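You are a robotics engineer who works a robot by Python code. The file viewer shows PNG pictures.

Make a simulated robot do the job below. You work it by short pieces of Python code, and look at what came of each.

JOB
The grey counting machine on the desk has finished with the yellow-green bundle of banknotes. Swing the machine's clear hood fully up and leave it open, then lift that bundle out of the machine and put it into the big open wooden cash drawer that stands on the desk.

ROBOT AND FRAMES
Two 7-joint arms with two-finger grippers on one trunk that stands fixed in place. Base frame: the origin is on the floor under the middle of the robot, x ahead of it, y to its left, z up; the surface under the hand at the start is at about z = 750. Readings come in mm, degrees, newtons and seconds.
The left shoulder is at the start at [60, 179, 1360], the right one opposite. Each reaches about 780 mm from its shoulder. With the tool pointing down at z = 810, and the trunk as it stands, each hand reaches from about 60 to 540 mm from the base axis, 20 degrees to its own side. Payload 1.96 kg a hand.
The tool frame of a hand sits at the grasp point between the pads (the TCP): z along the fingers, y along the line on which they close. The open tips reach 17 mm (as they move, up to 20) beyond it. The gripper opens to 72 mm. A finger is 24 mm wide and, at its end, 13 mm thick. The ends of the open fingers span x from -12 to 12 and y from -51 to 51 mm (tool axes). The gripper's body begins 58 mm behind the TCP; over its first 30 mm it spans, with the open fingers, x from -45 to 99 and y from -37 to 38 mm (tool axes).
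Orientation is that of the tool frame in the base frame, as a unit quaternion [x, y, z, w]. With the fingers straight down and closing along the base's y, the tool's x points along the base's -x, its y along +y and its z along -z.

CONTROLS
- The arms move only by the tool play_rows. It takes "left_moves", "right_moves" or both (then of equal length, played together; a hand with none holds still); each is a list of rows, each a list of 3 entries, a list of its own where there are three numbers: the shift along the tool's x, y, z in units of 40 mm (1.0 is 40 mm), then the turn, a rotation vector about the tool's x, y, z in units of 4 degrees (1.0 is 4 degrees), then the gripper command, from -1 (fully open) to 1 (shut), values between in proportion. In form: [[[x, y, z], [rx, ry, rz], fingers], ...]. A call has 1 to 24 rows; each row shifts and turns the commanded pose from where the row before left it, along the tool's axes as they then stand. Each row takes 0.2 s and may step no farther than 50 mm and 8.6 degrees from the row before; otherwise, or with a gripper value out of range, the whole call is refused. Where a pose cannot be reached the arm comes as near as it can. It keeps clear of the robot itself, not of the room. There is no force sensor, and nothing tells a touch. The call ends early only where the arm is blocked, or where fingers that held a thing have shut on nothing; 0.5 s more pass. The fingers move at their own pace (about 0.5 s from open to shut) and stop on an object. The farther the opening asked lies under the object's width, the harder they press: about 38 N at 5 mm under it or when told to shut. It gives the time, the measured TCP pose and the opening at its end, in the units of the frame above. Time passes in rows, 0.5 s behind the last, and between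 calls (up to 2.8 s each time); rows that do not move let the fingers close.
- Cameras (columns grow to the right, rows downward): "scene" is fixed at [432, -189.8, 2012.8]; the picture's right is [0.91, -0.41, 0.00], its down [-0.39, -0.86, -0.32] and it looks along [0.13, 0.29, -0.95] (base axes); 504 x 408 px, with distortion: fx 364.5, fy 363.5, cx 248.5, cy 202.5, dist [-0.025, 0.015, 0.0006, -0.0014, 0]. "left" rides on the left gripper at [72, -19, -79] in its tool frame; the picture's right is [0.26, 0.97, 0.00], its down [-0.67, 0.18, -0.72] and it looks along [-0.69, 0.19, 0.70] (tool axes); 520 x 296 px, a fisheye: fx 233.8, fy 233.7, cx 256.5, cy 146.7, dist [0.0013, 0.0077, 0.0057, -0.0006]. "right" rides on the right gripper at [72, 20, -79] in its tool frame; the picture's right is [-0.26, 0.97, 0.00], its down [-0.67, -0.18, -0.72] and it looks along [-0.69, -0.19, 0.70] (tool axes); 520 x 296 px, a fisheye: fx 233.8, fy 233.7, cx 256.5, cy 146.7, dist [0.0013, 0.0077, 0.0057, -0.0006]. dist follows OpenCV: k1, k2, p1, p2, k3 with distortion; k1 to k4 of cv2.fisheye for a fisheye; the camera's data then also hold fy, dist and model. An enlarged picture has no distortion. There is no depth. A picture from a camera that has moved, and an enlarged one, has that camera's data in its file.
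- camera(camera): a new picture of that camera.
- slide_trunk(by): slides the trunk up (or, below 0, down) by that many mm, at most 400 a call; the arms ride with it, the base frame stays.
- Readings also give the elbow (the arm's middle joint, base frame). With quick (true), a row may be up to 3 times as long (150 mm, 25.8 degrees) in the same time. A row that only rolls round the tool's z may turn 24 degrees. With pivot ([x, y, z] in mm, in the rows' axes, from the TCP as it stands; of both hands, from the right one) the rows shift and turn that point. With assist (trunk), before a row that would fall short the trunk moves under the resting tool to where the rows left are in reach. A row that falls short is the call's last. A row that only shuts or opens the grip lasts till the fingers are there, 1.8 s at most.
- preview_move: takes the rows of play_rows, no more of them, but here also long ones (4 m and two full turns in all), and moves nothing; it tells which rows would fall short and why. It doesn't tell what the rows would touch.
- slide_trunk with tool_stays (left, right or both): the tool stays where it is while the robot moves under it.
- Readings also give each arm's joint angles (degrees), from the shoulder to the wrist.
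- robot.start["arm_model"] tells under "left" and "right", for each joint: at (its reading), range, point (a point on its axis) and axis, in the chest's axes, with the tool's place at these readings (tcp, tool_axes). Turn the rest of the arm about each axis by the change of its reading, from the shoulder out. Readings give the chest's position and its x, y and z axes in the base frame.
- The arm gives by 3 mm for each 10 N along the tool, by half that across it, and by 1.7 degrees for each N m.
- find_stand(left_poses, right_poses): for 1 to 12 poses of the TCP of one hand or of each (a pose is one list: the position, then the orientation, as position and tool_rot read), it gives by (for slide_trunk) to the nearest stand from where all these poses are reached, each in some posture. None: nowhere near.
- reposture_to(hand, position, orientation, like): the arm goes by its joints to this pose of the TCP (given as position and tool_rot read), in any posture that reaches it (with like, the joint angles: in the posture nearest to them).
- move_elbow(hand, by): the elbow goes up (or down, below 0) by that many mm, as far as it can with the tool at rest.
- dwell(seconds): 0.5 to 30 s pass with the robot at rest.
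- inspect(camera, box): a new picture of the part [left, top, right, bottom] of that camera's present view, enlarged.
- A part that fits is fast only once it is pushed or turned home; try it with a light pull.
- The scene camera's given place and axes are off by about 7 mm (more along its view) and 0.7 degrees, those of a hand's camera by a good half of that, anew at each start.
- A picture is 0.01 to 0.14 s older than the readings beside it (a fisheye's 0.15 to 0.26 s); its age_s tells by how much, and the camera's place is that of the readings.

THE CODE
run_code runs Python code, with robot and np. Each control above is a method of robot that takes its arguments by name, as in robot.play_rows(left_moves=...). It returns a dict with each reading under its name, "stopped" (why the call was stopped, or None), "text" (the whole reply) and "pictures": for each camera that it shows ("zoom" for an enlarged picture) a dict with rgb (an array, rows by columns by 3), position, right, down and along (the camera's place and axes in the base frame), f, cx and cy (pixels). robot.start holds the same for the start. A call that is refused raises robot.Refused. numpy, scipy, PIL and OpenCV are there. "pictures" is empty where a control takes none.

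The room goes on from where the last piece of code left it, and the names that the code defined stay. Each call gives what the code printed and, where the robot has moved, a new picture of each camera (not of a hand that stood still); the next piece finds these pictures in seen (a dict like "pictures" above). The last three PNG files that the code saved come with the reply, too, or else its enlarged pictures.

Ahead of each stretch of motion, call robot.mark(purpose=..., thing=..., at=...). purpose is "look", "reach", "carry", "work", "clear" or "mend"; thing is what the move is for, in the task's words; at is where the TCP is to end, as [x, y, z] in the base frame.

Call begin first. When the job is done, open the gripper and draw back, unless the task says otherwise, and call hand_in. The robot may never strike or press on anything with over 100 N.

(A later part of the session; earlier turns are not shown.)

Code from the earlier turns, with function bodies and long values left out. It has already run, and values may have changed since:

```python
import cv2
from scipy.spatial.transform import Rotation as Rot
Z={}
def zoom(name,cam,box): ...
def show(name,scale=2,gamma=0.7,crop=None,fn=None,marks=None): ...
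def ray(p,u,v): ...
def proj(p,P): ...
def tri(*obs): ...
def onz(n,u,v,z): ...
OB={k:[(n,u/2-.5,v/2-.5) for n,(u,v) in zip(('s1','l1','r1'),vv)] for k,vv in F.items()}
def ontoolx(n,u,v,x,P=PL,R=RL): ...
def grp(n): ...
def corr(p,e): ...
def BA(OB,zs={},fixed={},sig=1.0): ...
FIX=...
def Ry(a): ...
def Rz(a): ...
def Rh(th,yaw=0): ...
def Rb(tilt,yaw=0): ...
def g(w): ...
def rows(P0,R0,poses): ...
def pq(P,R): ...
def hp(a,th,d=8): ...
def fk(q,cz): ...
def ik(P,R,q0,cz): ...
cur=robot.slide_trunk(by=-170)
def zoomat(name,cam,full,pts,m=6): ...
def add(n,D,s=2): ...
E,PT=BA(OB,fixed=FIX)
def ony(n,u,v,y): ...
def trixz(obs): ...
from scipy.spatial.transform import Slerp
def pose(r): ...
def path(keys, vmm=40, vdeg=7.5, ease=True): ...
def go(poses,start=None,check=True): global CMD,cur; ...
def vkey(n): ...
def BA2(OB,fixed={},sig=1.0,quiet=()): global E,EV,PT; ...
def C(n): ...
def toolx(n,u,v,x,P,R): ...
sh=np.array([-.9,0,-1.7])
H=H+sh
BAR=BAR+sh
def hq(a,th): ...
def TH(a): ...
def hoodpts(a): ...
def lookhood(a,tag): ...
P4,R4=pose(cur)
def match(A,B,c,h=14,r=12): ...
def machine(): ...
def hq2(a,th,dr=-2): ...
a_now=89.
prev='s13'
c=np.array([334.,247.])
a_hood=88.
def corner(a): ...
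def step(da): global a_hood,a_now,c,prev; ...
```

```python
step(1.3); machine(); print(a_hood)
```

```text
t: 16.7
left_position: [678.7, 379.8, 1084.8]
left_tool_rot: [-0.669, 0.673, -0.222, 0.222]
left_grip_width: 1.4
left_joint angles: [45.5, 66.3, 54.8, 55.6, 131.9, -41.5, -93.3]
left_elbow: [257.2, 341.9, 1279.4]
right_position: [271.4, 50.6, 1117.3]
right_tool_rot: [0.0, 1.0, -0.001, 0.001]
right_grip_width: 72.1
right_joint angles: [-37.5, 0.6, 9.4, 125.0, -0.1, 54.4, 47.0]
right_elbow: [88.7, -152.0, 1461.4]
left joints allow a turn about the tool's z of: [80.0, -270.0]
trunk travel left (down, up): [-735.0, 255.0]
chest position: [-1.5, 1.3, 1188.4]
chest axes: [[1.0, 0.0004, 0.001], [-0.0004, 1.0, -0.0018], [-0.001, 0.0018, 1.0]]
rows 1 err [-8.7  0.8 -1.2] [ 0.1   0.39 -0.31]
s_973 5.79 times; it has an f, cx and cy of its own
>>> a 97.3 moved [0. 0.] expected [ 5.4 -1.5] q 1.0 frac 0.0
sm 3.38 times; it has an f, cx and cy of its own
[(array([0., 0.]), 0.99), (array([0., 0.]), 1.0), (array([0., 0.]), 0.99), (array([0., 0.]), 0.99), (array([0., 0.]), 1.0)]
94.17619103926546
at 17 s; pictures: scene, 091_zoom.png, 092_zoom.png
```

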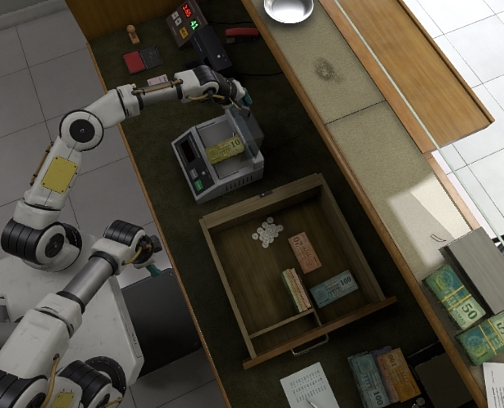

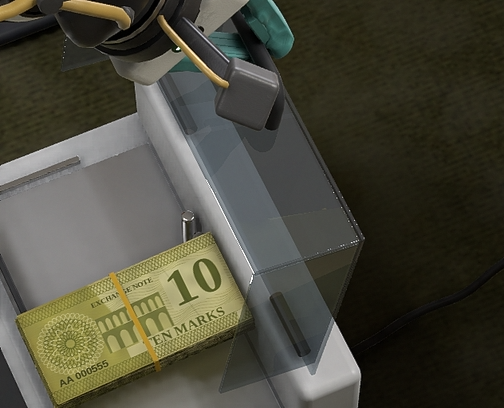

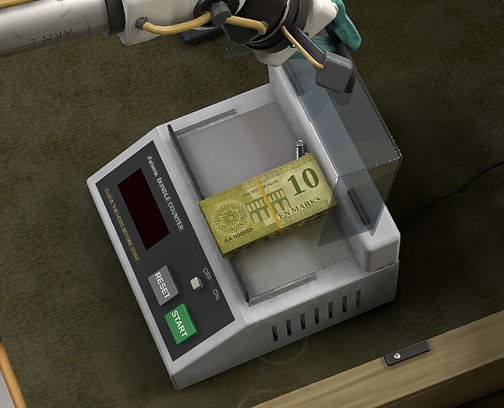

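```python
AH=94.2
def boxpts(lo,hi,s=6):
    ax=[np.linspace(l,h,max(2,int((h-l)/s)+1)) for l,h in zip(lo,hi)]
    G=np.stack(np.meshgrid(*ax),-1).reshape(-1,3); return G[((G==lo)|(G==hi)).any(1)]
from scipy.spatial import cKDTree
H0=np.array([667.3,379,918.2])
hood=np.vstack([boxpts([-140,-114,-1],[2,114,3],3),boxpts([-140,-114,-63],[-137,114,3],3),boxpts([-140,-114,-63],[-20,-111,3],3),boxpts([-140,111,-63],[-20,114,3],3),boxpts([-170.5,-40,-20.5],[-161,40,-11.5],3),boxpts([-166,-40,-20.5],[-140,-31,-11.5],3),boxpts([-166,31,-20.5],[-140,40,-11.5],3)])
hoodW=H0+hood@Ry(AH+6.5).T; HT=cKDTree(hoodW)
def grip_pts(w):
    f=[]
    for t in np.linspace(0,1,12):
        for sg in (1,-1):
            yc=sg*((1-t)*26+t*(w/2+7)); f.append(boxpts([-12,yc-7,-48+t*62],[12,yc+7,-44+t*62]))
    return np.vstack(f+[boxpts([-58,-38,-135],[40,38,-58]),boxpts([40,-38,-115],[99,2,-58]),boxpts([-48,-48,-235],[48,48,-125])])
def clear(poses,T): return np.array([T.query(P+grip_pts((1-gg)*36)@R.T)[0].min() for P,R,gg in poses])
Pc,Rc=CMD; zt=Rc[:,2]
BC=np.mean([PT[k] for k in ('bFR','bFL','bBL','bBR')],0); print(BC)
RG=Rb(15); PG=BC-RG[:,2]*3+[-1,0,0]
rel=[(Pc-4*zt,Rc,g(5)),(Pc-4*zt,Rc,g(24)),(Pc-14*zt,Rc,g(24))]
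Rm=Slerp([0,1],Rot.from_matrix([Rc,RG]))
way=path([(Pc-14*zt,Rc,g(24)),(Pc-40*zt,Rc,g(26)),([600,368,1115],Rm(.3).as_matrix(),g(55)),([552,354,1055],Rm(.75).as_matrix(),-1),(PG-RG[:,2]*95,RG,-1),(PG-RG[:,2]*55,RG,-1)],vmm=28,vdeg=8,ease=False)
print(len(way),clear(rel+way,HT))
print(robot.preview_move(left_moves=rows(Pc,Rc,rel+way+[(PG,RG,-1)]))['text'])
q=np.array(cur['left_joint angles'])
for P,R,_ in way+[(PG,RG,-1)]:
    q,e=ik(P,R,q,1190); print(P,q,round(e,1),fk(q,1190)[2][3])
```

```text
[590.7 348.8 898.8]
14 [ 0.8  0.5  0.8 17.3 17.3 27.  38.3 43.3 40.8 36.  35.  41.2 51.  49.4
 30.4 24.9 24.6]
every row is in reach
[ 662.3  379.  1118. ] [ 50.1  60.7  56.7  62.2 133.2 -41.9 -92.3] 0.0 [ 238.3  347.4 1306.5]
[ 643.2  377.2 1117.7] [ 54.4  59.1  59.4  67.7 133.  -42.7 -99.5] 0.0 [ 223.6  356.6 1314.3]
[ 623.4  373.5 1116.8] [  58.5   57.6   61.9   73.1  132.7  -43.5 -106.4] 0.0 [ 208.8  364.1 1321.9]
[ 605.9  369.4 1115.6] [  61.8   56.6   64.2   77.4  132.3  -44.8 -113.2] 0.0 [ 196.9  369.5 1327.1]
[ 592.7  366.3 1113.2] [  64.    56.3   66.1   79.9  131.7  -46.6 -120.2] 0.0 [ 189.4  373.4 1328.9]
[ 579.9  363.4 1105.9] [  65.8   56.4   67.3   82.6  130.6  -47.9 -126.8] 0.0 [ 183.4  377.2 1329.1]
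[ 568.3  360.6 1094.5] [  67.1   56.8   67.8   85.1  129.1  -48.8 -133.1] 0.0 [ 179.2  380.6 1327.7]
[ 558.9  357.9 1080.5] [  67.7   57.6   67.8   87.   127.1  -49.4 -139.2] 0.0 [ 178.   383.4 1324.5]
[ 553.2  355.4 1065.1] [  67.2   58.7   67.1   87.9  124.9  -50.1 -145.1] 0.0 [ 180.6  385.2 1319.4]
[ 552.3  353.2 1049.3] [  65.6   60.4   66.1   87.4  122.6  -51.1 -151.1] 0.0 [ 187.6  385.4 1312.1]
[ 555.7  350.9 1029.7] [  63.    62.7   64.4   85.7  119.8  -52.  -157. ] 0.0 [ 199.1  384.  1301.4]
[ 561.2  349.1 1006.8] [  59.8   65.6   62.3   83.2  116.9  -52.6 -163. ] 0.0 [ 212.6  381.1 1287.9]
[567.1 348.8 982.4] [  57.1   68.7   60.2   80.5  114.6  -52.  -166.4] 0.0 [ 224.4  378.4 1273.1]
[574.7 348.8 954.8] [  54.6   72.4   58.1   77.   113.   -50.3 -166.6] 0.0 [ 235.4  375.6 1254.9]
[589.  348.8 901.7] [  49.7   80.4   55.    68.4  110.8  -47.6 -168.4] 0.0 [ 255.2  365.5 1216.3]
at 17 s; pictures: scene
```

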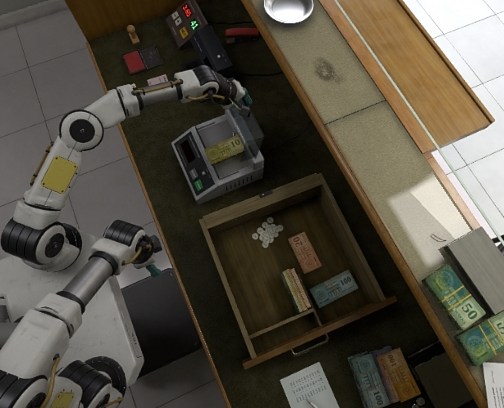

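```python
robot.mark(purpose='clear',thing="machine's clear hood",at=(Pc-36*zt).round().tolist())
yt=Rc[:,1]
go([(Pc-4*zt,Rc,g(5)),(Pc-4*zt,Rc,g(24)),(Pc-16*zt+1.5*yt,Rc,g(24)),(Pc-36*zt+4*yt,Rc,g(24))],start=CMD)
def hoodcheck():
    zoom('sh','scene',[210,95,280,165]); d,q=match(Z['s14'],Z['sh'],tuple(c.round().astype(int)),h=10,r=30); print('hood shift px (4.3/deg)',d,q); return q>0.8 and abs(d[0])<5
if hoodcheck() and not cur['stopped']:
    robot.mark(purpose='reach',thing='yellow-green bundle of banknotes',at=PG.round().tolist())
    way=path([(*CMD,g(24)),([603,368,1115],Rm(.3).as_matrix(),g(50)),([552,354,1055],Rm(.75).as_matrix(),-1),(PG-RG[:,2]*90,RG,-1),(PG-RG[:,2]*48,RG,-1)],vmm=28,vdeg=8)
    print(clear(way,HT)); go(way,start=CMD); hoodcheck()
    zoom('l15','left',[170,0,350,230]); zoom('s15','scene',[182,100,266,182])
    for n in ('l15','s15'): show(n,gamma=0.6,marks=proj(C(n),[PT[k] for k in ('bFR','bFL','bBL','bBR','pin','hRl','hLr')]))
```

```text
t: 18.3
left_position: [658.0, 379.4, 1113.6]
left_tool_rot: [-0.67, 0.671, -0.224, 0.227]
left_grip_width: 24.0
left_joint angles: [51.3, 59.3, 56.4, 65.6, 132.3, -39.9, -90.1]
left_elbow: [233.1, 350.3, 1311.2]
right_position: [274.2, 51.0, 1116.5]
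right_tool_rot: [0.0, 1.0, -0.001, 0.0]
right_grip_width: 72.1
right_joint angles: [-37.5, 0.7, 9.5, 124.9, -0.1, 54.4, 47.1]
right_elbow: [87.4, -152.7, 1460.9]
left joints allow a turn about the tool's z of: [90.0, -270.0]
trunk travel left (down, up): [-735.0, 255.0]
chest position: [1.9, 1.2, 1188.9]
chest axes: [[1.0, -0.0001, -0.0013], [0.0001, 1.0, -0.0013], [0.0013, 0.0013, 1.0]]
rows 4 err [-4.6  0.4  1.2] [ 0.26 -0.18  0.  ]
sh 5.79 times; it has an f, cx and cy of its own
hood shift px (4.3/deg) [0. 0.] 1.0
[16.1 17.8 27.4 37.5 42.6 40.5 36.2 34.9 40.5 49.5 52.4 32.2 24.7 24.8
 24.6]
t: 21.8
left_position: [574.1, 350.1, 949.2]
left_tool_rot: [-0.001, 0.991, 0.002, 0.13]
left_grip_width: 72.1
left_joint angles: [54.6, 72.3, 57.6, 77.8, 112.3, -49.7, -165.8]
left_elbow: [235.3, 375.8, 1253.6]
right_position: [273.2, 50.3, 1116.7]
right_tool_rot: [0.0, 1.0, -0.001, 0.0]
right_grip_width: 72.1
right_joint angles: [-37.6, 0.5, 9.5, 125.1, -0.1, 54.4, 47.3]
right_elbow: [88.6, -151.8, 1458.3]
left joints allow a turn about the tool's z of: [10.0, -360.0]
trunk travel left (down, up): [-735.0, 255.0]
chest position: [2.2, 1.2, 1188.9]
chest axes: [[1.0, 0.0, -0.0015], [0.0, 1.0, -0.0012], [0.0015, 0.0012, 1.0]]
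rows 15 err [-2.4  1.3  1.1] [0.21 0.05 0.14]
sh 5.79 times; it has an f, cx and cy of its own
hood shift px (4.3/deg) [0. 0.] 1.0
l15 1.91 times; it has an f, cx and cy of its own
s15 4.95 times; it has an f, cx and cy of its own
at 22 s; pictures: scene, left, v_l15.png, v_s15.png
```

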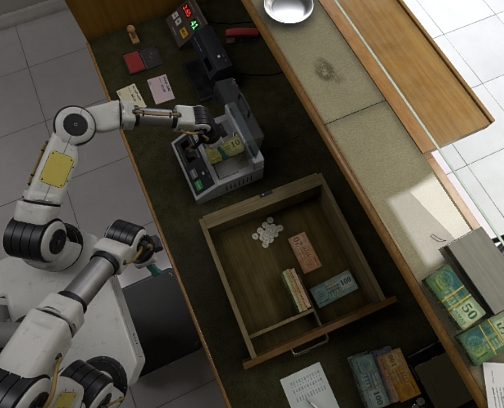

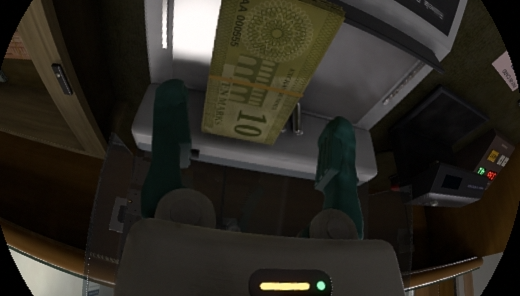

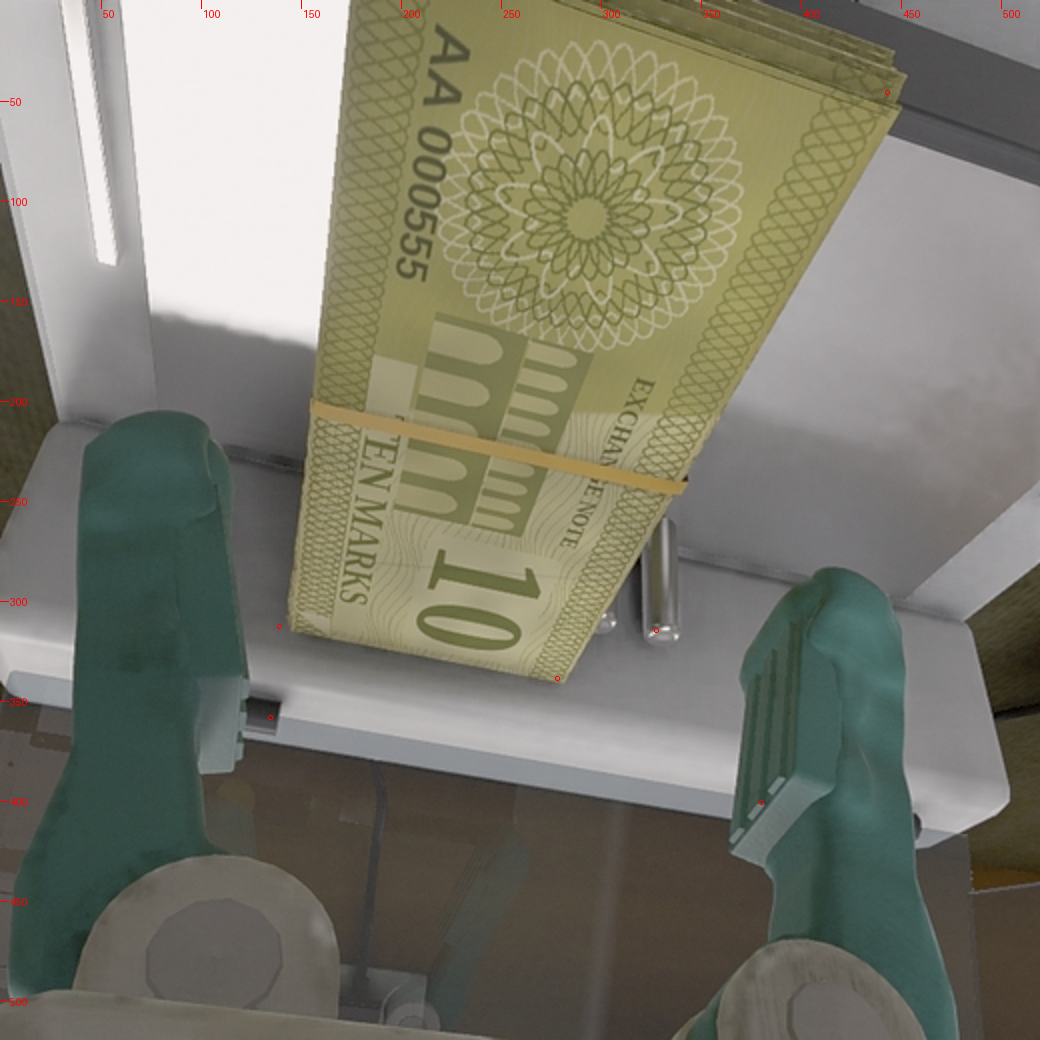

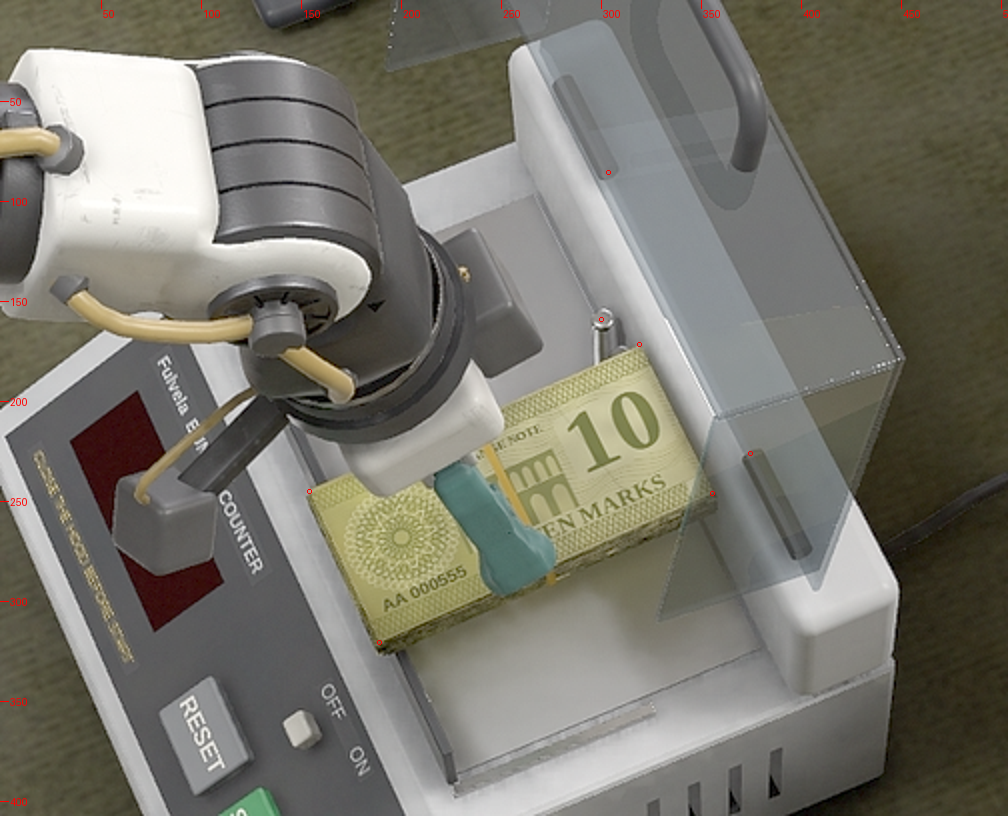

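```python
add('l15',{'bFL':(894,111),'bBL':(563,683),'bBR':(290,630),'pin':(663,634),'hRl':(279,718),'ros':(586,218)})
add('s1',{'ros':(402,538)}); add('l1',{'ros':(340,416)}); add('r1',{'ros':(416,492)}); add('r6',{'ros':(202,623)})
add('l11',{'ros':(428,595),'bFR':(627,512),'bFL':(418,719),'d1':(328,891),'d2':(501,740),'d3':(395,912),'d4':(581,767),'panBL':(246,901),'sw':(715,553)})
BA2(OB,FIX)
P5,R5=pose(cur)
def intool(n,Pw,P,R):
    a=C(n); b=corr(Z[n],E[1])
    Ra=np.stack([a['right'],a['down'],a['along']],1); Rb_=np.stack([b['right'],b['down'],b['along']],1)
    return R.T@(b['position']+Rb_@Ra.T@(Pw-a['position'])-P)
BT={k:intool('l15',PT[k],P5,R5) for k in ('bFR','bFL','bBL','bBR')}
print(BT,np.mean(list(BT.values()),0))
zb=np.mean([PT[k][2] for k in BT])
for u,v in ((311,409),(686,488)):
    o,d=ray(C('l15'),u/2-.5,v/2-.5); W=o+d*(zb+.5-o[2])/d[2]; print('band',W,intool('l15',W,P5,R5))
```

```text
hLl [667.9 480.7 918.3] [1.2 0.9 1.3] [1.2 1.1 0.7 0.7 0.6 0.7]
hLr [668.5 439.7 917.6] [1.2 0.9 1.3] [0.6 0.7 1.3 1.6 1.4 2.3]
hRl [668.8 320.6 917. ] [1.2 0.8 1.4] [0.9 1.  1.1 0.9]
rootL [528.7 415.2 917.2] [1.  0.8 1.3] [0.6 1.5 0.6 0.1 0.1]
rootR [528.1 344.7 918.1] [1.  0.7 1.2] [0.3 1.5 0.5 1.1 0.1 1.6]
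d1 [493.3 474.3 836.6] [0.9 0.8 1.4] [0.7 0.5 0.2 0.4 0.3 0.3]
d2 [493.3 389.7 836.7] [0.9 0.7 1.4] [0.3 0.2 0.5 0.2 0.6 0.2 0.3]
d3 [464.  474.2 820.4] [0.9 0.8 1.5] [0.6 0.4 1.2 0.6 0.2 0.1]
bFR [529.7 318.1 895.2] [0.9 0.7 1.3] [1.1 1.  1.1 0.5 1.  1.6 1.3]
bFL [529.4 381.1 893.7] [0.9 0.7 1.3] [0.6 1.  0.9 2.7 1.4 0.9]
bBL [654.3 381.7 902.3] [1.2 0.8 1.3] [0.8 0.4 0.1 0.7 0.4 0.4]
bBR [654.  319.2 902.5] [1.2 0.8 1.4] [0.9 0.3 0.9 0.5]
pin [649.3 404.5 886.9] [1.2 0.8 1.3] [0.6 0.3 1.3 0.8 0.2 0.2 0.4]
sw [495.4 321.9 846.3] [1.  0.7 1.4] [0.7 0.5 0.2 0.7 0.3 0.4 1.2]
panBL [516.5 492.9 848.4] [0.9 0.8 1.4] [0.6 0.2 0.2 0.3 0.3 0.2]
hoodTFL [529.4 494.  934.2] [1.1 0.9 1.3] [1.5 1.2 0.2]
dFRtop [ 401.1 -288.8  865.6] [1.8 2.  2.6] [0.3 0.6 0.3]
dBRtopIn [ 833.4 -305.1  862.2] [2.7 2.  2.8] [0.  0.5 0.3]
faceF [ 370.6 -305.2  869.9] [1.8 2.1 2.6] [0.5 0.1 0.2]
n20a [678.1   6.6 755.8] [2.3 1.4 3.5] [0.5 2.5 1.1]
n20b [743.    3.6 759.7] [2.5 1.4 3.2] [0.3 0.6 0.1]
n20c [ 739.4 -126.7  764.6] [2.5 1.6 3.1] [0.1 0.6 0.3]
n100a [ 816.2 -177.9  764.8] [2.7 1.8 3.2] [0.5 0.9 0.7]
n100b [ 817.3 -245.9  765.8] [2.8 1.9 3.2] [0.3 0.4 0.5]
lock [646.5 156.8 870.8] [1.9 1.1 2.5] [0.6 0.1 0.4]
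coinF [575.2  62.5 759.2] [2.2 1.3 3.9] [0.2 0.1]
coinL [648.6  93.8 759.3] [2.4 1.3 3.9] [0.2 0.2]
coinR [594.6  20.5 759.6] [2.2 1.3 3.9] [0.2 0.2]
tipL [ 254.   320.7 1221.7] [1.  1.4 1.7] [0.2]
tipR [ 274.2    0.8 1274.4] [1.  1.3 1.9] [0.1]
bFRbot [528.9 318.9 883. ] [1.1 0.7 1.4] [0.7 0.6 0.9 0.5 1.6]
lipTL [535.6 483.6 881. ] [1.1 0.9 1.4] [1.  0.5 0.2 0.3]
lipBL [534.9 483.7 854.1] [1.1 0.9 1.5] [0.3 0.9 1.  1.4]
hoodBFL [522.2 494.7 872.2] [1.2 1.1 1.6] [3.3 1.  2.1 1.6]
d4 [464.1 389.8 820.1] [0.9 0.8 1.5] [0.4 0.3 0.3 0.1 0.3]
ros [551.1 350.6 896.6] [0.9 0.7 1.3] [1.  0.6 0.8 0.8 1.1 0.3]
[[-0.03  3.19 -3.51 -0.23  0.15 -0.13]
 [-0.81  1.11 -0.72  0.05  0.08 -0.08]
 [-2.01  2.29  6.01 -0.17  0.13 -0.31]] [ 10.9  23.9 -48.7]
[[ 0.18  0.43  0.07 -0.04  0.09 -0.06]
 [ 0.13 -0.4  -0.12  0.04 -0.08  0.03]
 [-0.17  0.46  0.95 -0.05 -0.    0.05]
 [-0.36 -0.14 -0.36  0.01 -0.03 -0.04]
 [ 0.12 -0.25 -0.39  0.05  0.04  0.01]
 [-0.05  0.06  0.35  0.01 -0.01 -0.09]
 [-0.07  0.08 -0.17 -0.05  0.04  0.03]]
{'bFR': array([ 56.7, -31.5,  40.7]), 'bFL': array([57.2, 31.5, 42.3]), 'bBL': array([-65.7,  31.8,  66.2]), 'bBR': array([-65.4, -30.7,  65.8])} [-4.3  0.3 53.8]
band [592.5 318.9 899. ] [ -5.  -30.9  53.3]
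band [590.  382.7 899. ] [-2.7 32.9 52.9]
at 22 s; pictures: none, as the robot has not moved
```

```python
Pc,Rc=CMD
Pg=Pc+Rc@np.array([-4.6,0.6,50.0])
pp=path([(Pc,Rc,-1),(Pg,Rc,-1)],vmm=14)+[(Pg,Rc,g(55))]
go(pp,start=CMD); hoodcheck()
zoom('l16','left',[140,0,400,230]); zoom('s16','scene',[182,100,266,182]); zoom('r16','right',[385,105,465,185])
for n in ('l16','s16','r16'): show(n,gamma=0.6,marks=proj(C(n),[PT[k] for k in ('bFR','bFL','bBL','bBR','pin','ros')]))
```

```text
t: 23.9
left_position: [591.7, 350.1, 901.5]
left_tool_rot: [-0.001, 0.992, 0.002, 0.129]
left_grip_width: 65.4
left_joint angles: [49.4, 80.3, 55.2, 68.2, 110.5, -48.1, -168.1]
left_elbow: [257.8, 364.0, 1216.4]
right_position: [273.4, 50.4, 1116.6]
right_tool_rot: [0.0, 1.0, -0.001, 0.0]
right_grip_width: 72.1
right_joint angles: [-37.6, 0.5, 9.6, 125.1, -0.1, 54.4, 47.3]
right_elbow: [88.6, -151.8, 1458.3]
left joints allow a turn about the tool's z of: [0.0, -360.0]
trunk travel left (down, up): [-735.0, 255.0]
chest position: [2.4, 1.2, 1188.8]
chest axes: [[1.0, 0.0, -0.0017], [0.0, 1.0, -0.0013], [0.0017, 0.0013, 1.0]]
rows 6 err [-2.2  0.7  0.5] [0.21 0.18 0.14]
sh 5.79 times; it has an f, cx and cy of its own
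hood shift px (4.3/deg) [0. 0.] 1.0
l16 1.51 times; it has an f, cx and cy of its own
s16 4.95 times; it has an f, cx and cy of its own
r16 3.54 times; it has an f, cx and cy of its own
at 24 s; pictures: scene, left, v_l16.png, v_s16.png, v_r16.png
```

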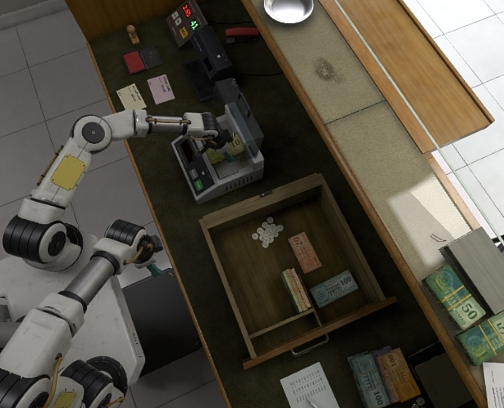

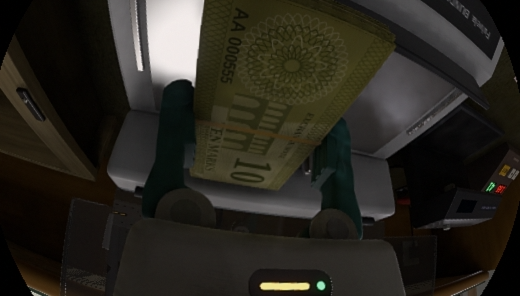

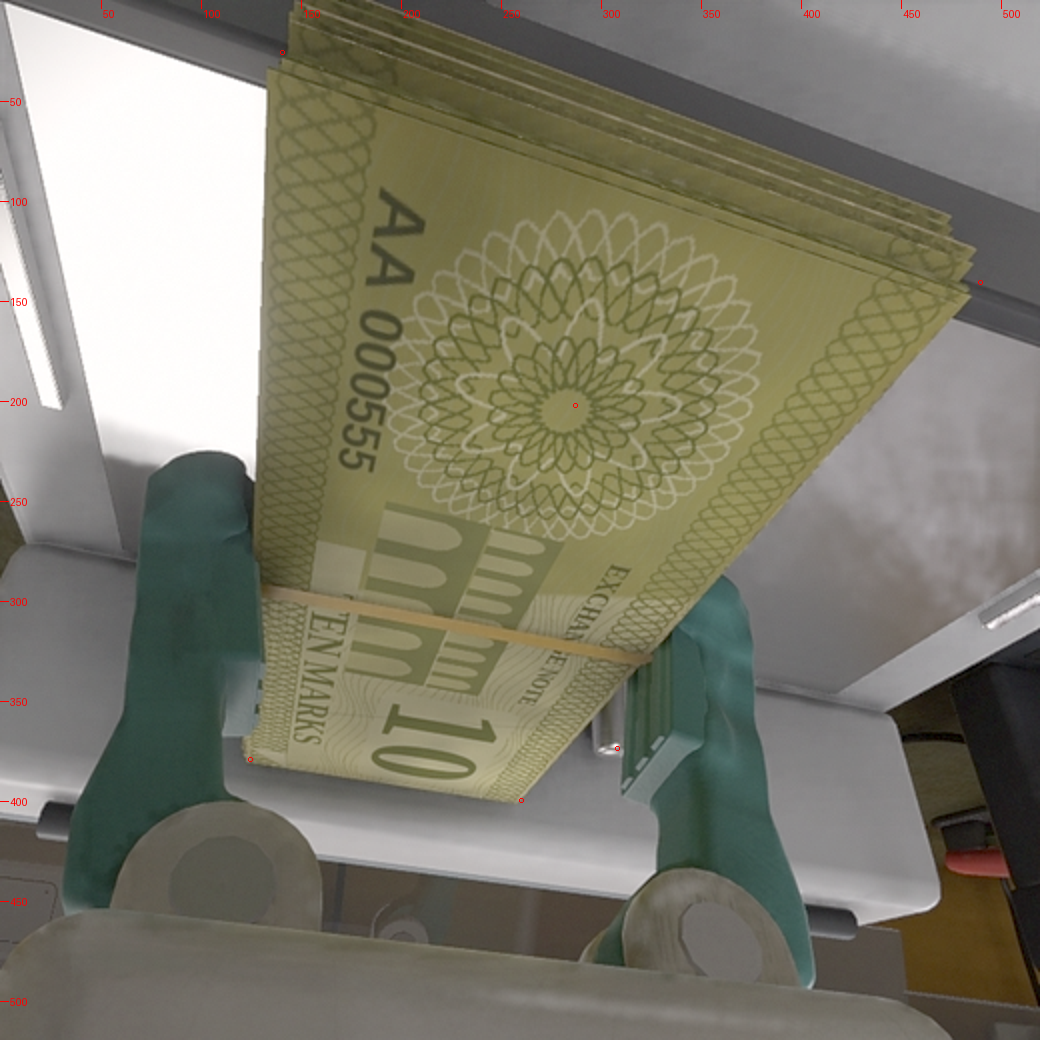

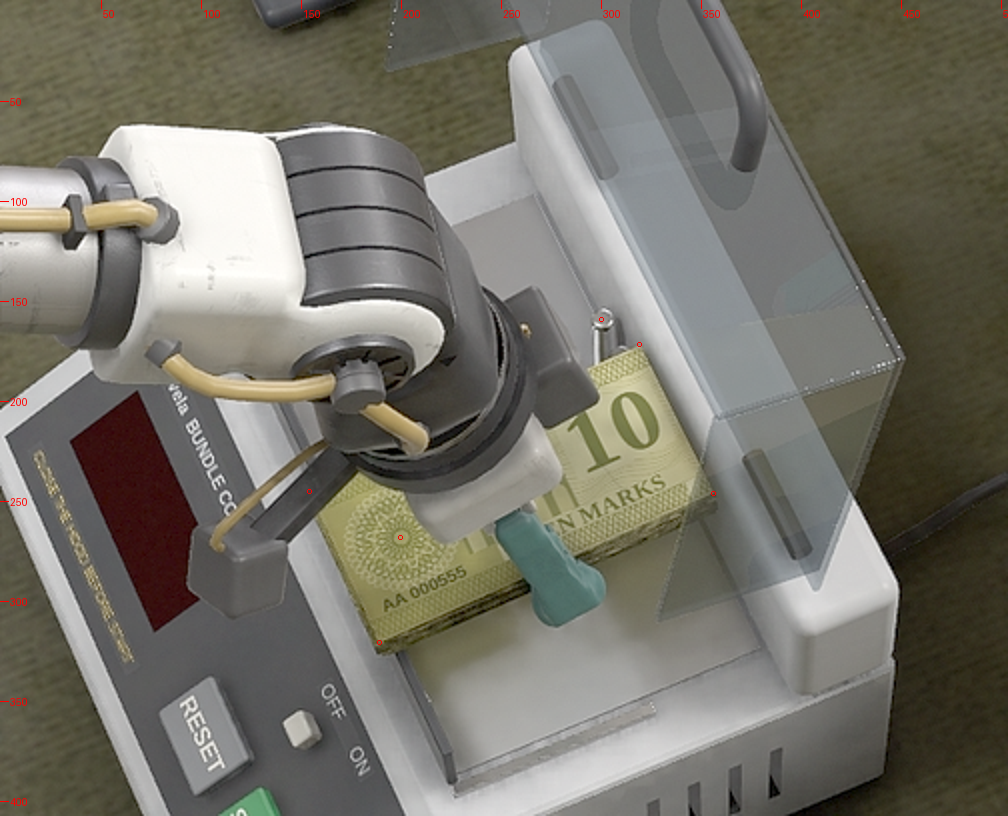

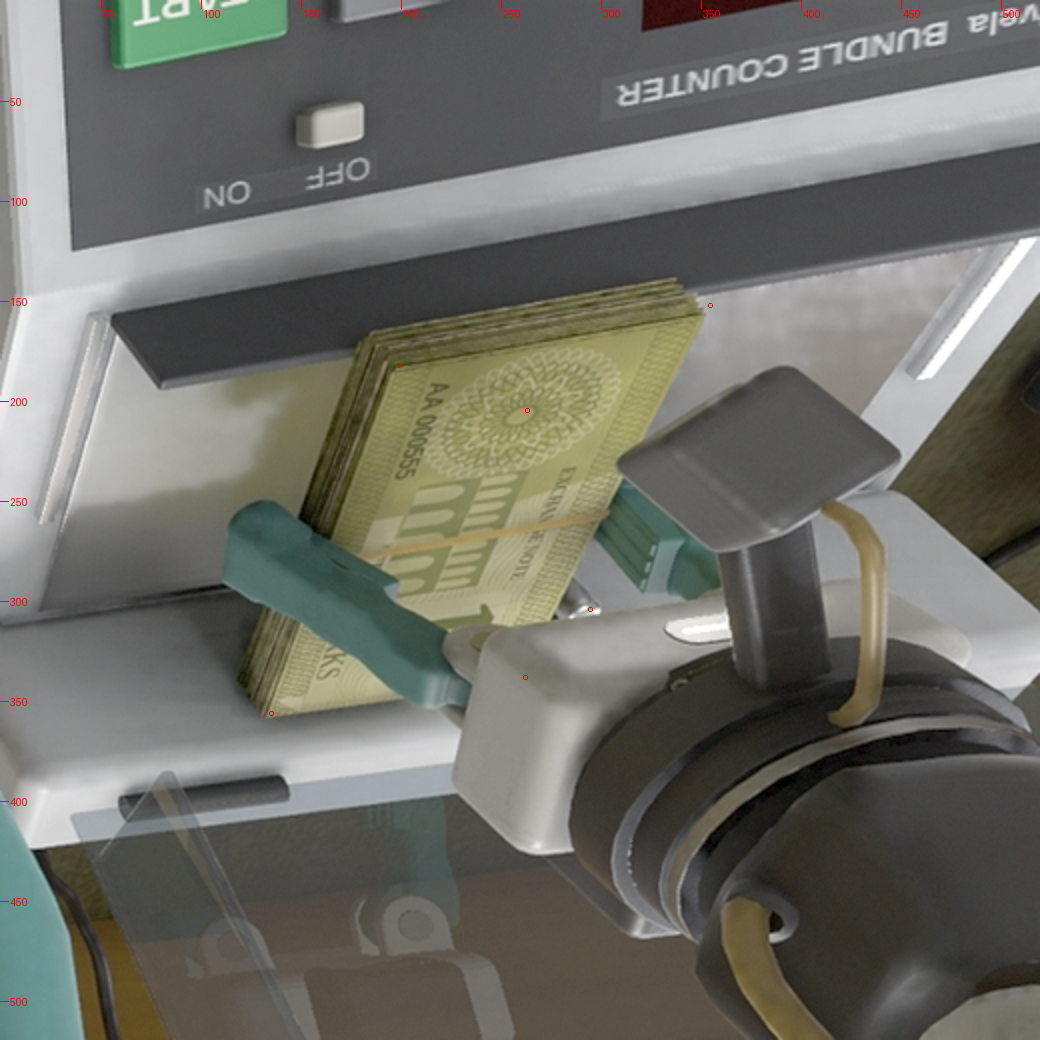

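```python
def oz(n,u,v,z):
    o,d=ray(C(n),u/2-.5,v/2-.5);return o+d*(z-o[2])/d[2]
def triC(*obs):
    A=np.zeros((3,3));B=np.zeros(3);rs=[]
    for n,u,v in obs:
        o,d=ray(C(n),u/2-.5,v/2-.5);M=np.eye(3)-np.outer(d,d);A+=M;B+=M@o;rs.append((o,M))
    P=np.linalg.solve(A,B);return P,np.array([np.linalg.norm(M@(P-o)) for o,M in rs])
print('wall outer L',triC(('s2',130,220),('r2',904,236)))
print('wall inner L',triC(('s2',146,215),('r2',905,262)))
print('wall inner R',triC(('s2',341,727),('r2',129,431)))
print('rail in',oz('s2',162,254,866),oz('s2',580,90,866))
print('stack',triC(('s2',433,412),('r2',541,564)),triC(('s2',479,398),('r2',548,591)),oz('s2',499,562,830),oz('r2',540,504,758))
print('divider',triC(('s2',548,552),('r2',372,626)),oz('s2',318,650,845))
print('floor edge',oz('s2',183,282,757),oz('r2',806,292,757))
walls=np.vstack([boxpts([405,-290,757],[428,172,868],5),boxpts([420,132,757],[850,178,872],5),boxpts([588,-215,757],[650,-82,835],5),boxpts([420,-235,757],[650,-212,850],5)])
mach=np.vstack([boxpts([654,262,750],[700,500,918],5),boxpts([445,262,750],[660,500,856],5),boxpts([533,277,856],[538,484,882],5)])
WT=cKDTree(walls);MT=cKDTree(mach)
Bp=boxpts([-63,-32,0],[63,32,13],5)@Rot.from_euler('y',11.3,degrees=True).as_matrix().T+[0,0,4]
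def clearB(poses,T): return np.array([T.query(P+Bp@R.T)[0].min() for P,R,gg in poses])
Pc,Rc=CMD; G=g(55)
for nm,yaw,XY in (('A',0,(562,-33)),('B',90,(508,10)),('C',60,(520,-10))):
    Rp=Rb(11.3,yaw); Rm=Slerp([0,1],Rot.from_matrix([Rc,Rp]))
    ks=[(Pc,Rc,G),(Pc+[-7,0,24],Rc,G),([535,342,958],Rc,G),([522,280,965],Rm(.1).as_matrix(),G),([(522+XY[0])/2,140,955],Rm(.6).as_matrix(),G),([XY[0],XY[1]+15,905],Rp,G),([*XY,850],Rp,G),([*XY,777],Rp,G)]
    pp=path(ks,vmm=36); print(nm,len(pp),robot.preview_move(left_moves=rows(Pc,Rc,pp))['text'])
    print(' hood',clear(pp,HT).min(),clearB(pp,HT).min(),'walls',clear(pp,WT).min(),clearB(pp,WT).min(),'mach',clearB(pp,MT)[:6], 'flat',np.ptp((Bp@Rp.T)[:,2]))
    q=np.array(cur['left_joint angles'])
    for i,(P,R,_) in enumerate(pp):
        q,e=ik(P,R,q,1190)
        if i%4==0 or i==len(pp)-1: print('  ',P,q,round(e,1),fk(q,1190)[2][3],fk(q,1190)[2][5])
```

```text
wall outer L (array([419. , 166.2, 867.9]), array([0.5, 0.5]))
wall inner L (array([433.8, 166.4, 864.3]), array([0.1, 0.1]))
wall inner R (array([ 415.4, -289.1,  867.1]), array([0.1, 0.1]))
rail in [433.1 126.6 866. ] [843.1 111.7 866. ]
stack (array([596.3, -91.9, 835.9]), array([2.7, 2.7])) (array([640.3, -98.6, 815. ]), array([0.4, 0.4])) [ 591.2 -230.2  830. ] [598.8 -95.5 758. ]
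divider (array([ 633.5, -241.2,  822.9]), array([0.9, 0.9])) [ 422.4 -230.1  845. ]
floor edge [441.2 123.1 757. ] [485.7 124.2 757. ]
A 18 every row is in reach
 hood 19.483399126175293 12.523856504760815 walls 12.935061553305093 17.077221397836148 mach [ 0.5 27.5 58.7 64.6 66.6 65.5] flat 13.000000000000004
   [589.8 349.4 918.7] [  50.4   78.7   56.3   69.4  111.4  -49.2 -168.5] 0.0 [ 252.4  367.1 1225.1] [ 541.1  349.5 1100.3]
   [522.1 274.8 965. ] [  57.    61.7   58.1  100.   108.2  -44.6 -147.6] 0.0 [ 217.8  369.  1302.9] [ 474.8  274.9 1146.9]
   [542.3 137.8 954.7] [  35.9   64.3   56.6   94.8  106.   -49.1 -130.1] 0.0 [ 279.8  302.4 1290.9] [ 500.8  137.9 1138.1]
   [561.1  -4.  917.2] [  10.7   75.8   54.4   74.4  105.1  -54.9 -121.8] 0.0 [ 326.3  200.5 1237.6] [ 523.6   -4.  1101.4]
   [562.  -33.  794.6] [  -1.4   95.    49.7   52.5  101.8  -48.6 -124.5] 0.0 [ 325.4  145.5 1144.8] [525.2 -33.  979. ]
   [562. -33. 777.] [  -3.    98.3   49.7   48.2  101.9  -47.8 -126.1] 0.0 [ 321.4  138.3 1129.8] [525.2 -33.  961.4]
B 20 every row is in reach
 hood 19.489863723220346 12.537191492485036 walls 38.503230935198374 40.120538640431825 mach [ 0.2 28.6 59.  64.8 66.6 66.5] flat 13.000000000000004
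   [589.7 349.4 919. ] [  50.5   78.6   56.3   69.5  111.4  -49.2 -168.4] 0.0 [ 252.2  367.1 1225.3] [ 541.   349.5 1100.6]
   [521.5 273.7 965. ] [  54.7   59.6   55.9  100.6  107.5  -44.2 -134.4] 0.0 [ 222.6  359.9 1310.8] [ 474.7  266.  1146.9]
   [516.8 181.5 959.9] [ 36.7  56.6  51.1 100.8 107.2 -49.9 -89.2] 0.0 [ 265.5  298.6 1321.3] [ 482.   155.4 1142.8]
   [511.4  85.5 942.3] [ 18.   61.9  47.8  90.7 112.9 -59.3 -54.1] 0.0 [ 303.9  230.9 1297.5] [ 496.    49.3 1126.1]
   [508.   11.6 866.1] [  2.   77.   43.   72.2 115.4 -61.7 -32.9] 0.0 [ 328.5  164.3 1226.8] [ 508.   -25.3 1050.5]
   [508.  10. 777.] [ -3.4  91.5  39.5  57.8 112.8 -57.1 -35.1] 0.0 [ 326.6  140.7 1156.9] [508.  -26.8 961.4]
C 17 every row is in reach
 hood 19.49541096565989 12.547253602316312 walls 26.592095674640944 33.20048164839828 mach [ 0.1 29.1 59.2 65.  66.6 65.8] flat 13.000000000000004
   [589.6 349.4 919.1] [  50.5   78.6   56.3   69.5  111.4  -49.2 -168.4] 0.0 [ 252.2  367.2 1225.4] [ 540.9  349.5 1100.7]
   [521.9 271.  964.9] [  54.9   60.1   56.5  100.6  107.6  -44.3 -137.3] 0.0 [ 222.5  361.1 1309.1] [ 475.   265.2 1146.9]
   [520.9 132.9 954.1] [ 29.8  59.3  51.4  97.7 107.  -52.2 -87.4] 0.0 [ 283.3  275.9 1310.3] [ 487.2  109.1 1137.5]
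   [520.    2.9 901.5] [  4.8  72.8  47.2  77.1 110.1 -60.9 -58.4] 0.0 [ 325.1  175.2 1248.3] [ 501.6  -29.  1085.9]
   [520. -10. 777.] [ -4.4  92.5  41.8  57.5 105.8 -54.3 -59.9] 0.0 [ 325.2  135.2 1153.1] [501.6 -41.9 961.4]
at 24 s; pictures: scene
```

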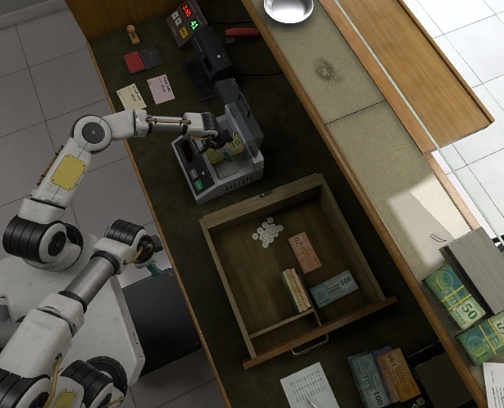

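```python
XY=(502,32); Rp=Rb(11.3,88); Rm=Slerp([0,1],Rot.from_matrix([Rc,Rp]))
ks=[(Pc+[-4,0,10],Rc,G),(Pc+[-12,0,26],Rc,G),([528,346,956],Rc,G),([512,285,964],Rm(.1).as_matrix(),G),([504,140,952],Rm(.65).as_matrix(),G),([XY[0],XY[1]+14,922],Rp,G),([*XY,892],Rp,G)]
pp=[ks[0]]+path(ks,vmm=34)
print(len(pp),' hood',clear(pp,HT).min(),clearB(pp,HT).min(),'walls',clear(pp,WT).min(),clearB(pp,WT).min(),'mach',clearB(pp,MT)[:6])
robot.mark(purpose='carry',thing='yellow-green bundle of banknotes',at=[500,32,777])
go(pp,start=CMD); hoodcheck()
zoom('l17','left',[140,0,400,230]); zoom('s17','scene',[90,150,330,345]); zoom('r17','right',[200,60,350,200])
print('slip',match(Z['l16'],Z['l17'],(284,205),h=25,r=30),match(Z['l16'],Z['l17'],(218,372),h=18,r=30))
for n in ('l17','s17','r17'): show(n,gamma=0.6,marks=proj(C(n),[PT[k] for k in ('coinF','coinL','coinR','lock')]))
```

```text
18  hood 21.422171765780874 13.20009605724259 walls 32.50519025145987 35.344204703464456 mach [ 0.9  6.7 40.2 58.2 64.3 66.2]
t: 28.3
left_position: [502.9, 32.8, 890.4]
left_tool_rot: [-0.689, 0.718, 0.071, 0.072]
left_grip_width: 65.4
left_joint angles: [6.5, 70.5, 43.3, 80.8, 115.9, -60.8, -34.1]
left_elbow: [326.1, 188.8, 1255.8]
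right_position: [274.1, 49.9, 1117.1]
right_tool_rot: [0.0, 1.0, -0.001, 0.0]
right_grip_width: 72.1
right_joint angles: [-37.7, 0.6, 9.6, 125.1, -0.2, 54.4, 47.3]
right_elbow: [84.8, -150.8, 1460.8]
left joints allow a turn about the tool's z of: [140.0, -130.0]
trunk travel left (down, up): [-735.0, 255.0]
chest position: [2.5, 0.2, 1190.0]
chest axes: [[1.0, 0.0, -0.0018], [0.0, 1.0, -0.0001], [0.0018, 0.0001, 1.0]]
rows 18 err [ 0.9  0.8 -1.6] [ 0.31  0.15 -0.35]
sh 5.79 times; it has an f, cx and cy of its own
hood shift px (4.3/deg) [0. 0.] 0.98
l17 1.51 times; it has an f, cx and cy of its own
s17 2.08 times; it has an f, cx and cy of its own
r17 3.16 times; it has an f, cx and cy of its own
slip (array([0.2, 0. ]), 0.98) (array([0.2, 0. ]), 0.96)
at 28 s; pictures: scene, left, v_l17.png, v_s17.png, v_r17.png
```

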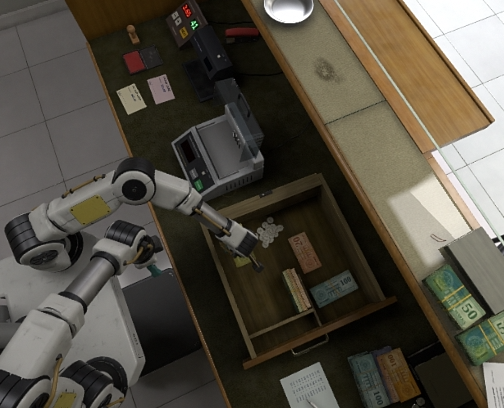

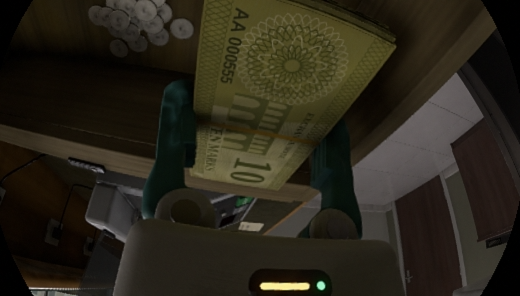

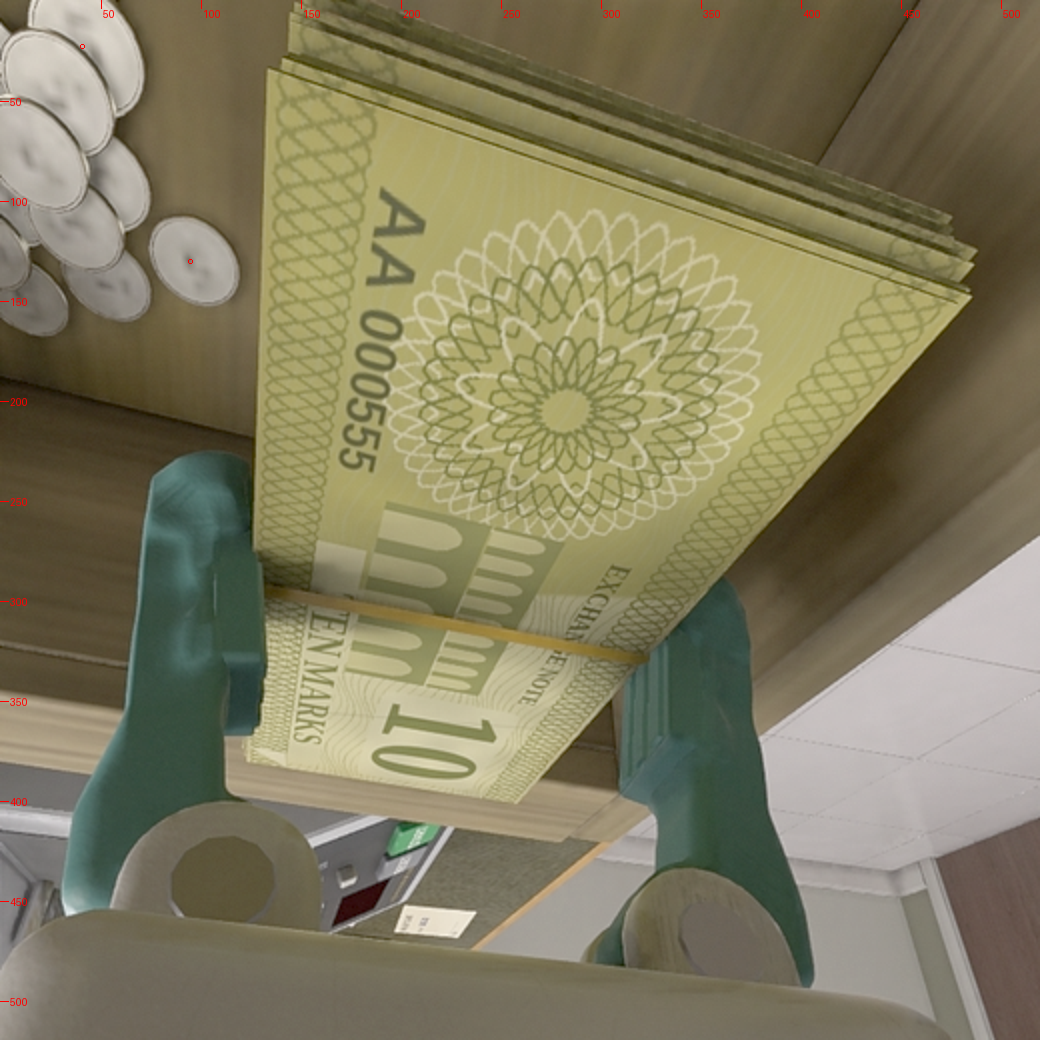

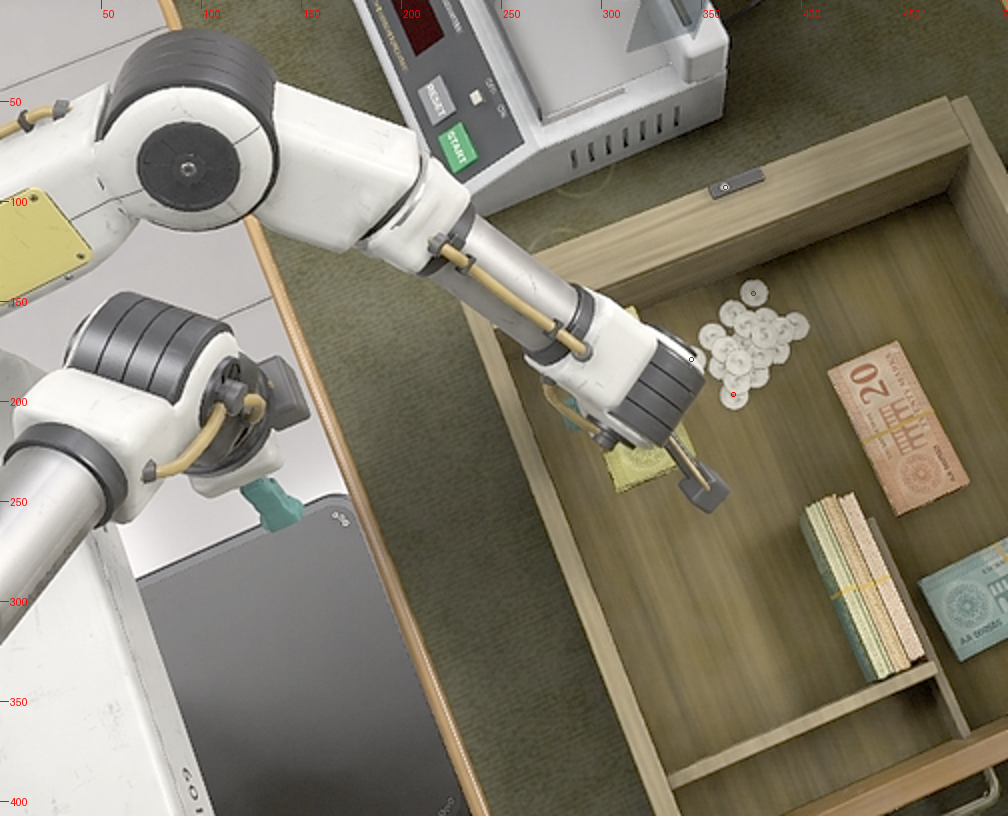

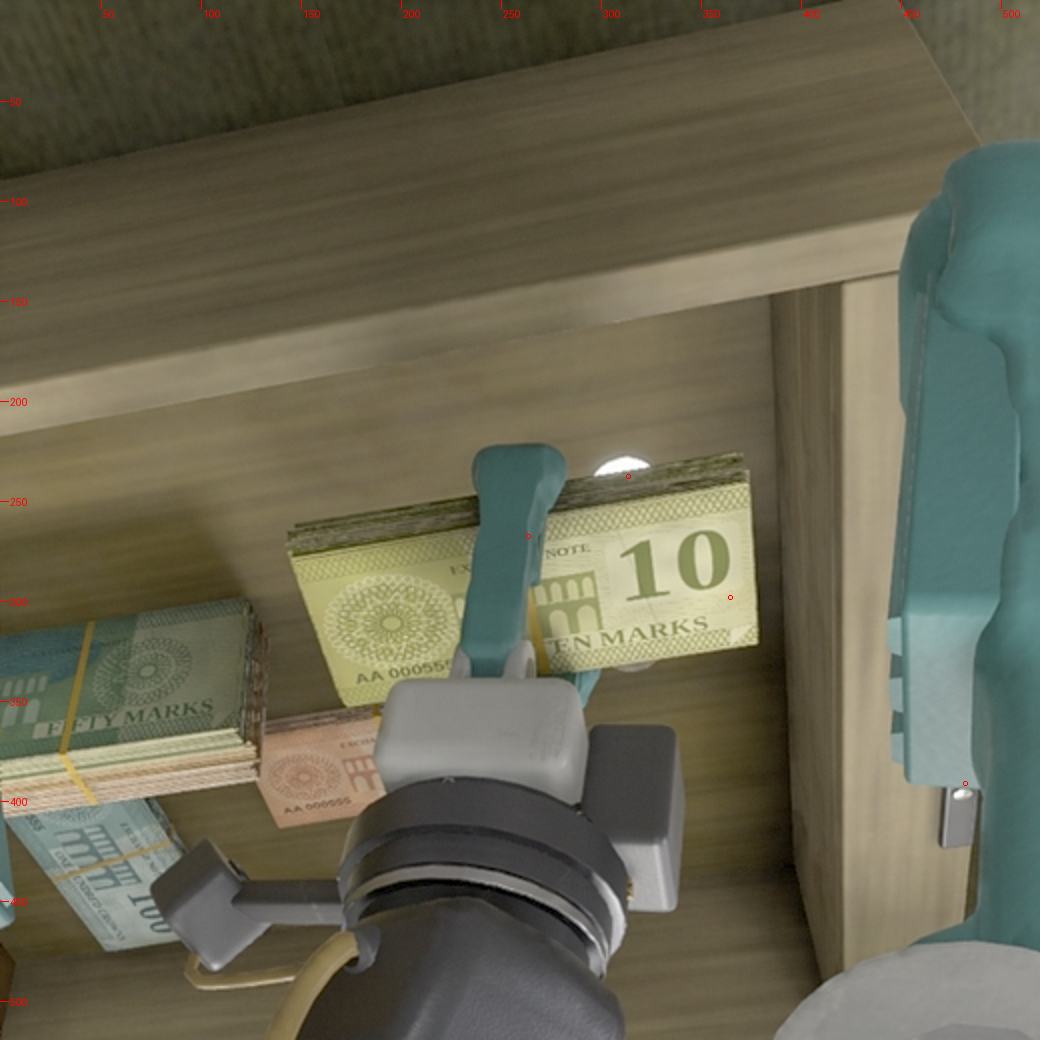

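```python
zoom('l18','left',[90,0,205,80]); zoom('s18','scene',[235,200,303,268])
print(triC(('l17',195,260),('s2',336,281),('r2',735,433)), triC(('l17',195,260),('s2',336,281)))
# coin size as a range cue
for z in (754,757,760,763):
    print(z,np.linalg.norm(oz('l17',186,216,z)-oz('l17',205,305,z)),oz('l17',195,260,z),oz('s2',336,281,z),'wall foot',oz('l17',860,96,z),'rear foot',oz('l17',120,405,z))
for n in ('l18','s18'): show(n,gamma=0.6,marks=proj(C(n),[PT[k] for k in ('coinF','coinL','coinR','lock')]))
Pc,Rc=CMD
print(robot.preview_move(left_moves=rows(Pc,Rc,path([(Pc,Rc,G),([500,36,777],Rc,G)],vmm=25)))['text'])
```

```text
l18 2.80 times; it has an f, cx and cy of its own
s18 5.98 times; it has an f, cx and cy of its own
(array([575. ,  62.5, 758.6]), array([0.8, 0.6, 0.4])) (array([575.4,  63.7, 755.8]), array([0.4, 0.4]))
754 24.19404797022121 [575.6  64.9 754. ] [576.   63.9 754. ] wall foot [425.4 -10.  754. ] rear foot [604.2 120.9 754. ]
757 23.828881473366508 [574.7  63.1 757. ] [575.6  63.3 757. ] wall foot [426.8 -10.7 757. ] rear foot [602.9 118.3 757. ]
760 23.46371497651183 [573.9  61.3 760. ] [575.3  62.7 760. ] wall foot [428.3 -11.3 760. ] rear foot [601.6 115.7 760. ]
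763 23.09854847965714 [573.   59.5 763. ] [574.9  62.1 763. ] wall foot [429.7 -12.  763. ] rear foot [600.3 113.  763. ]
every row is in reach
at 28 s; pictures: scene, v_l18.png, v_s18.png
```

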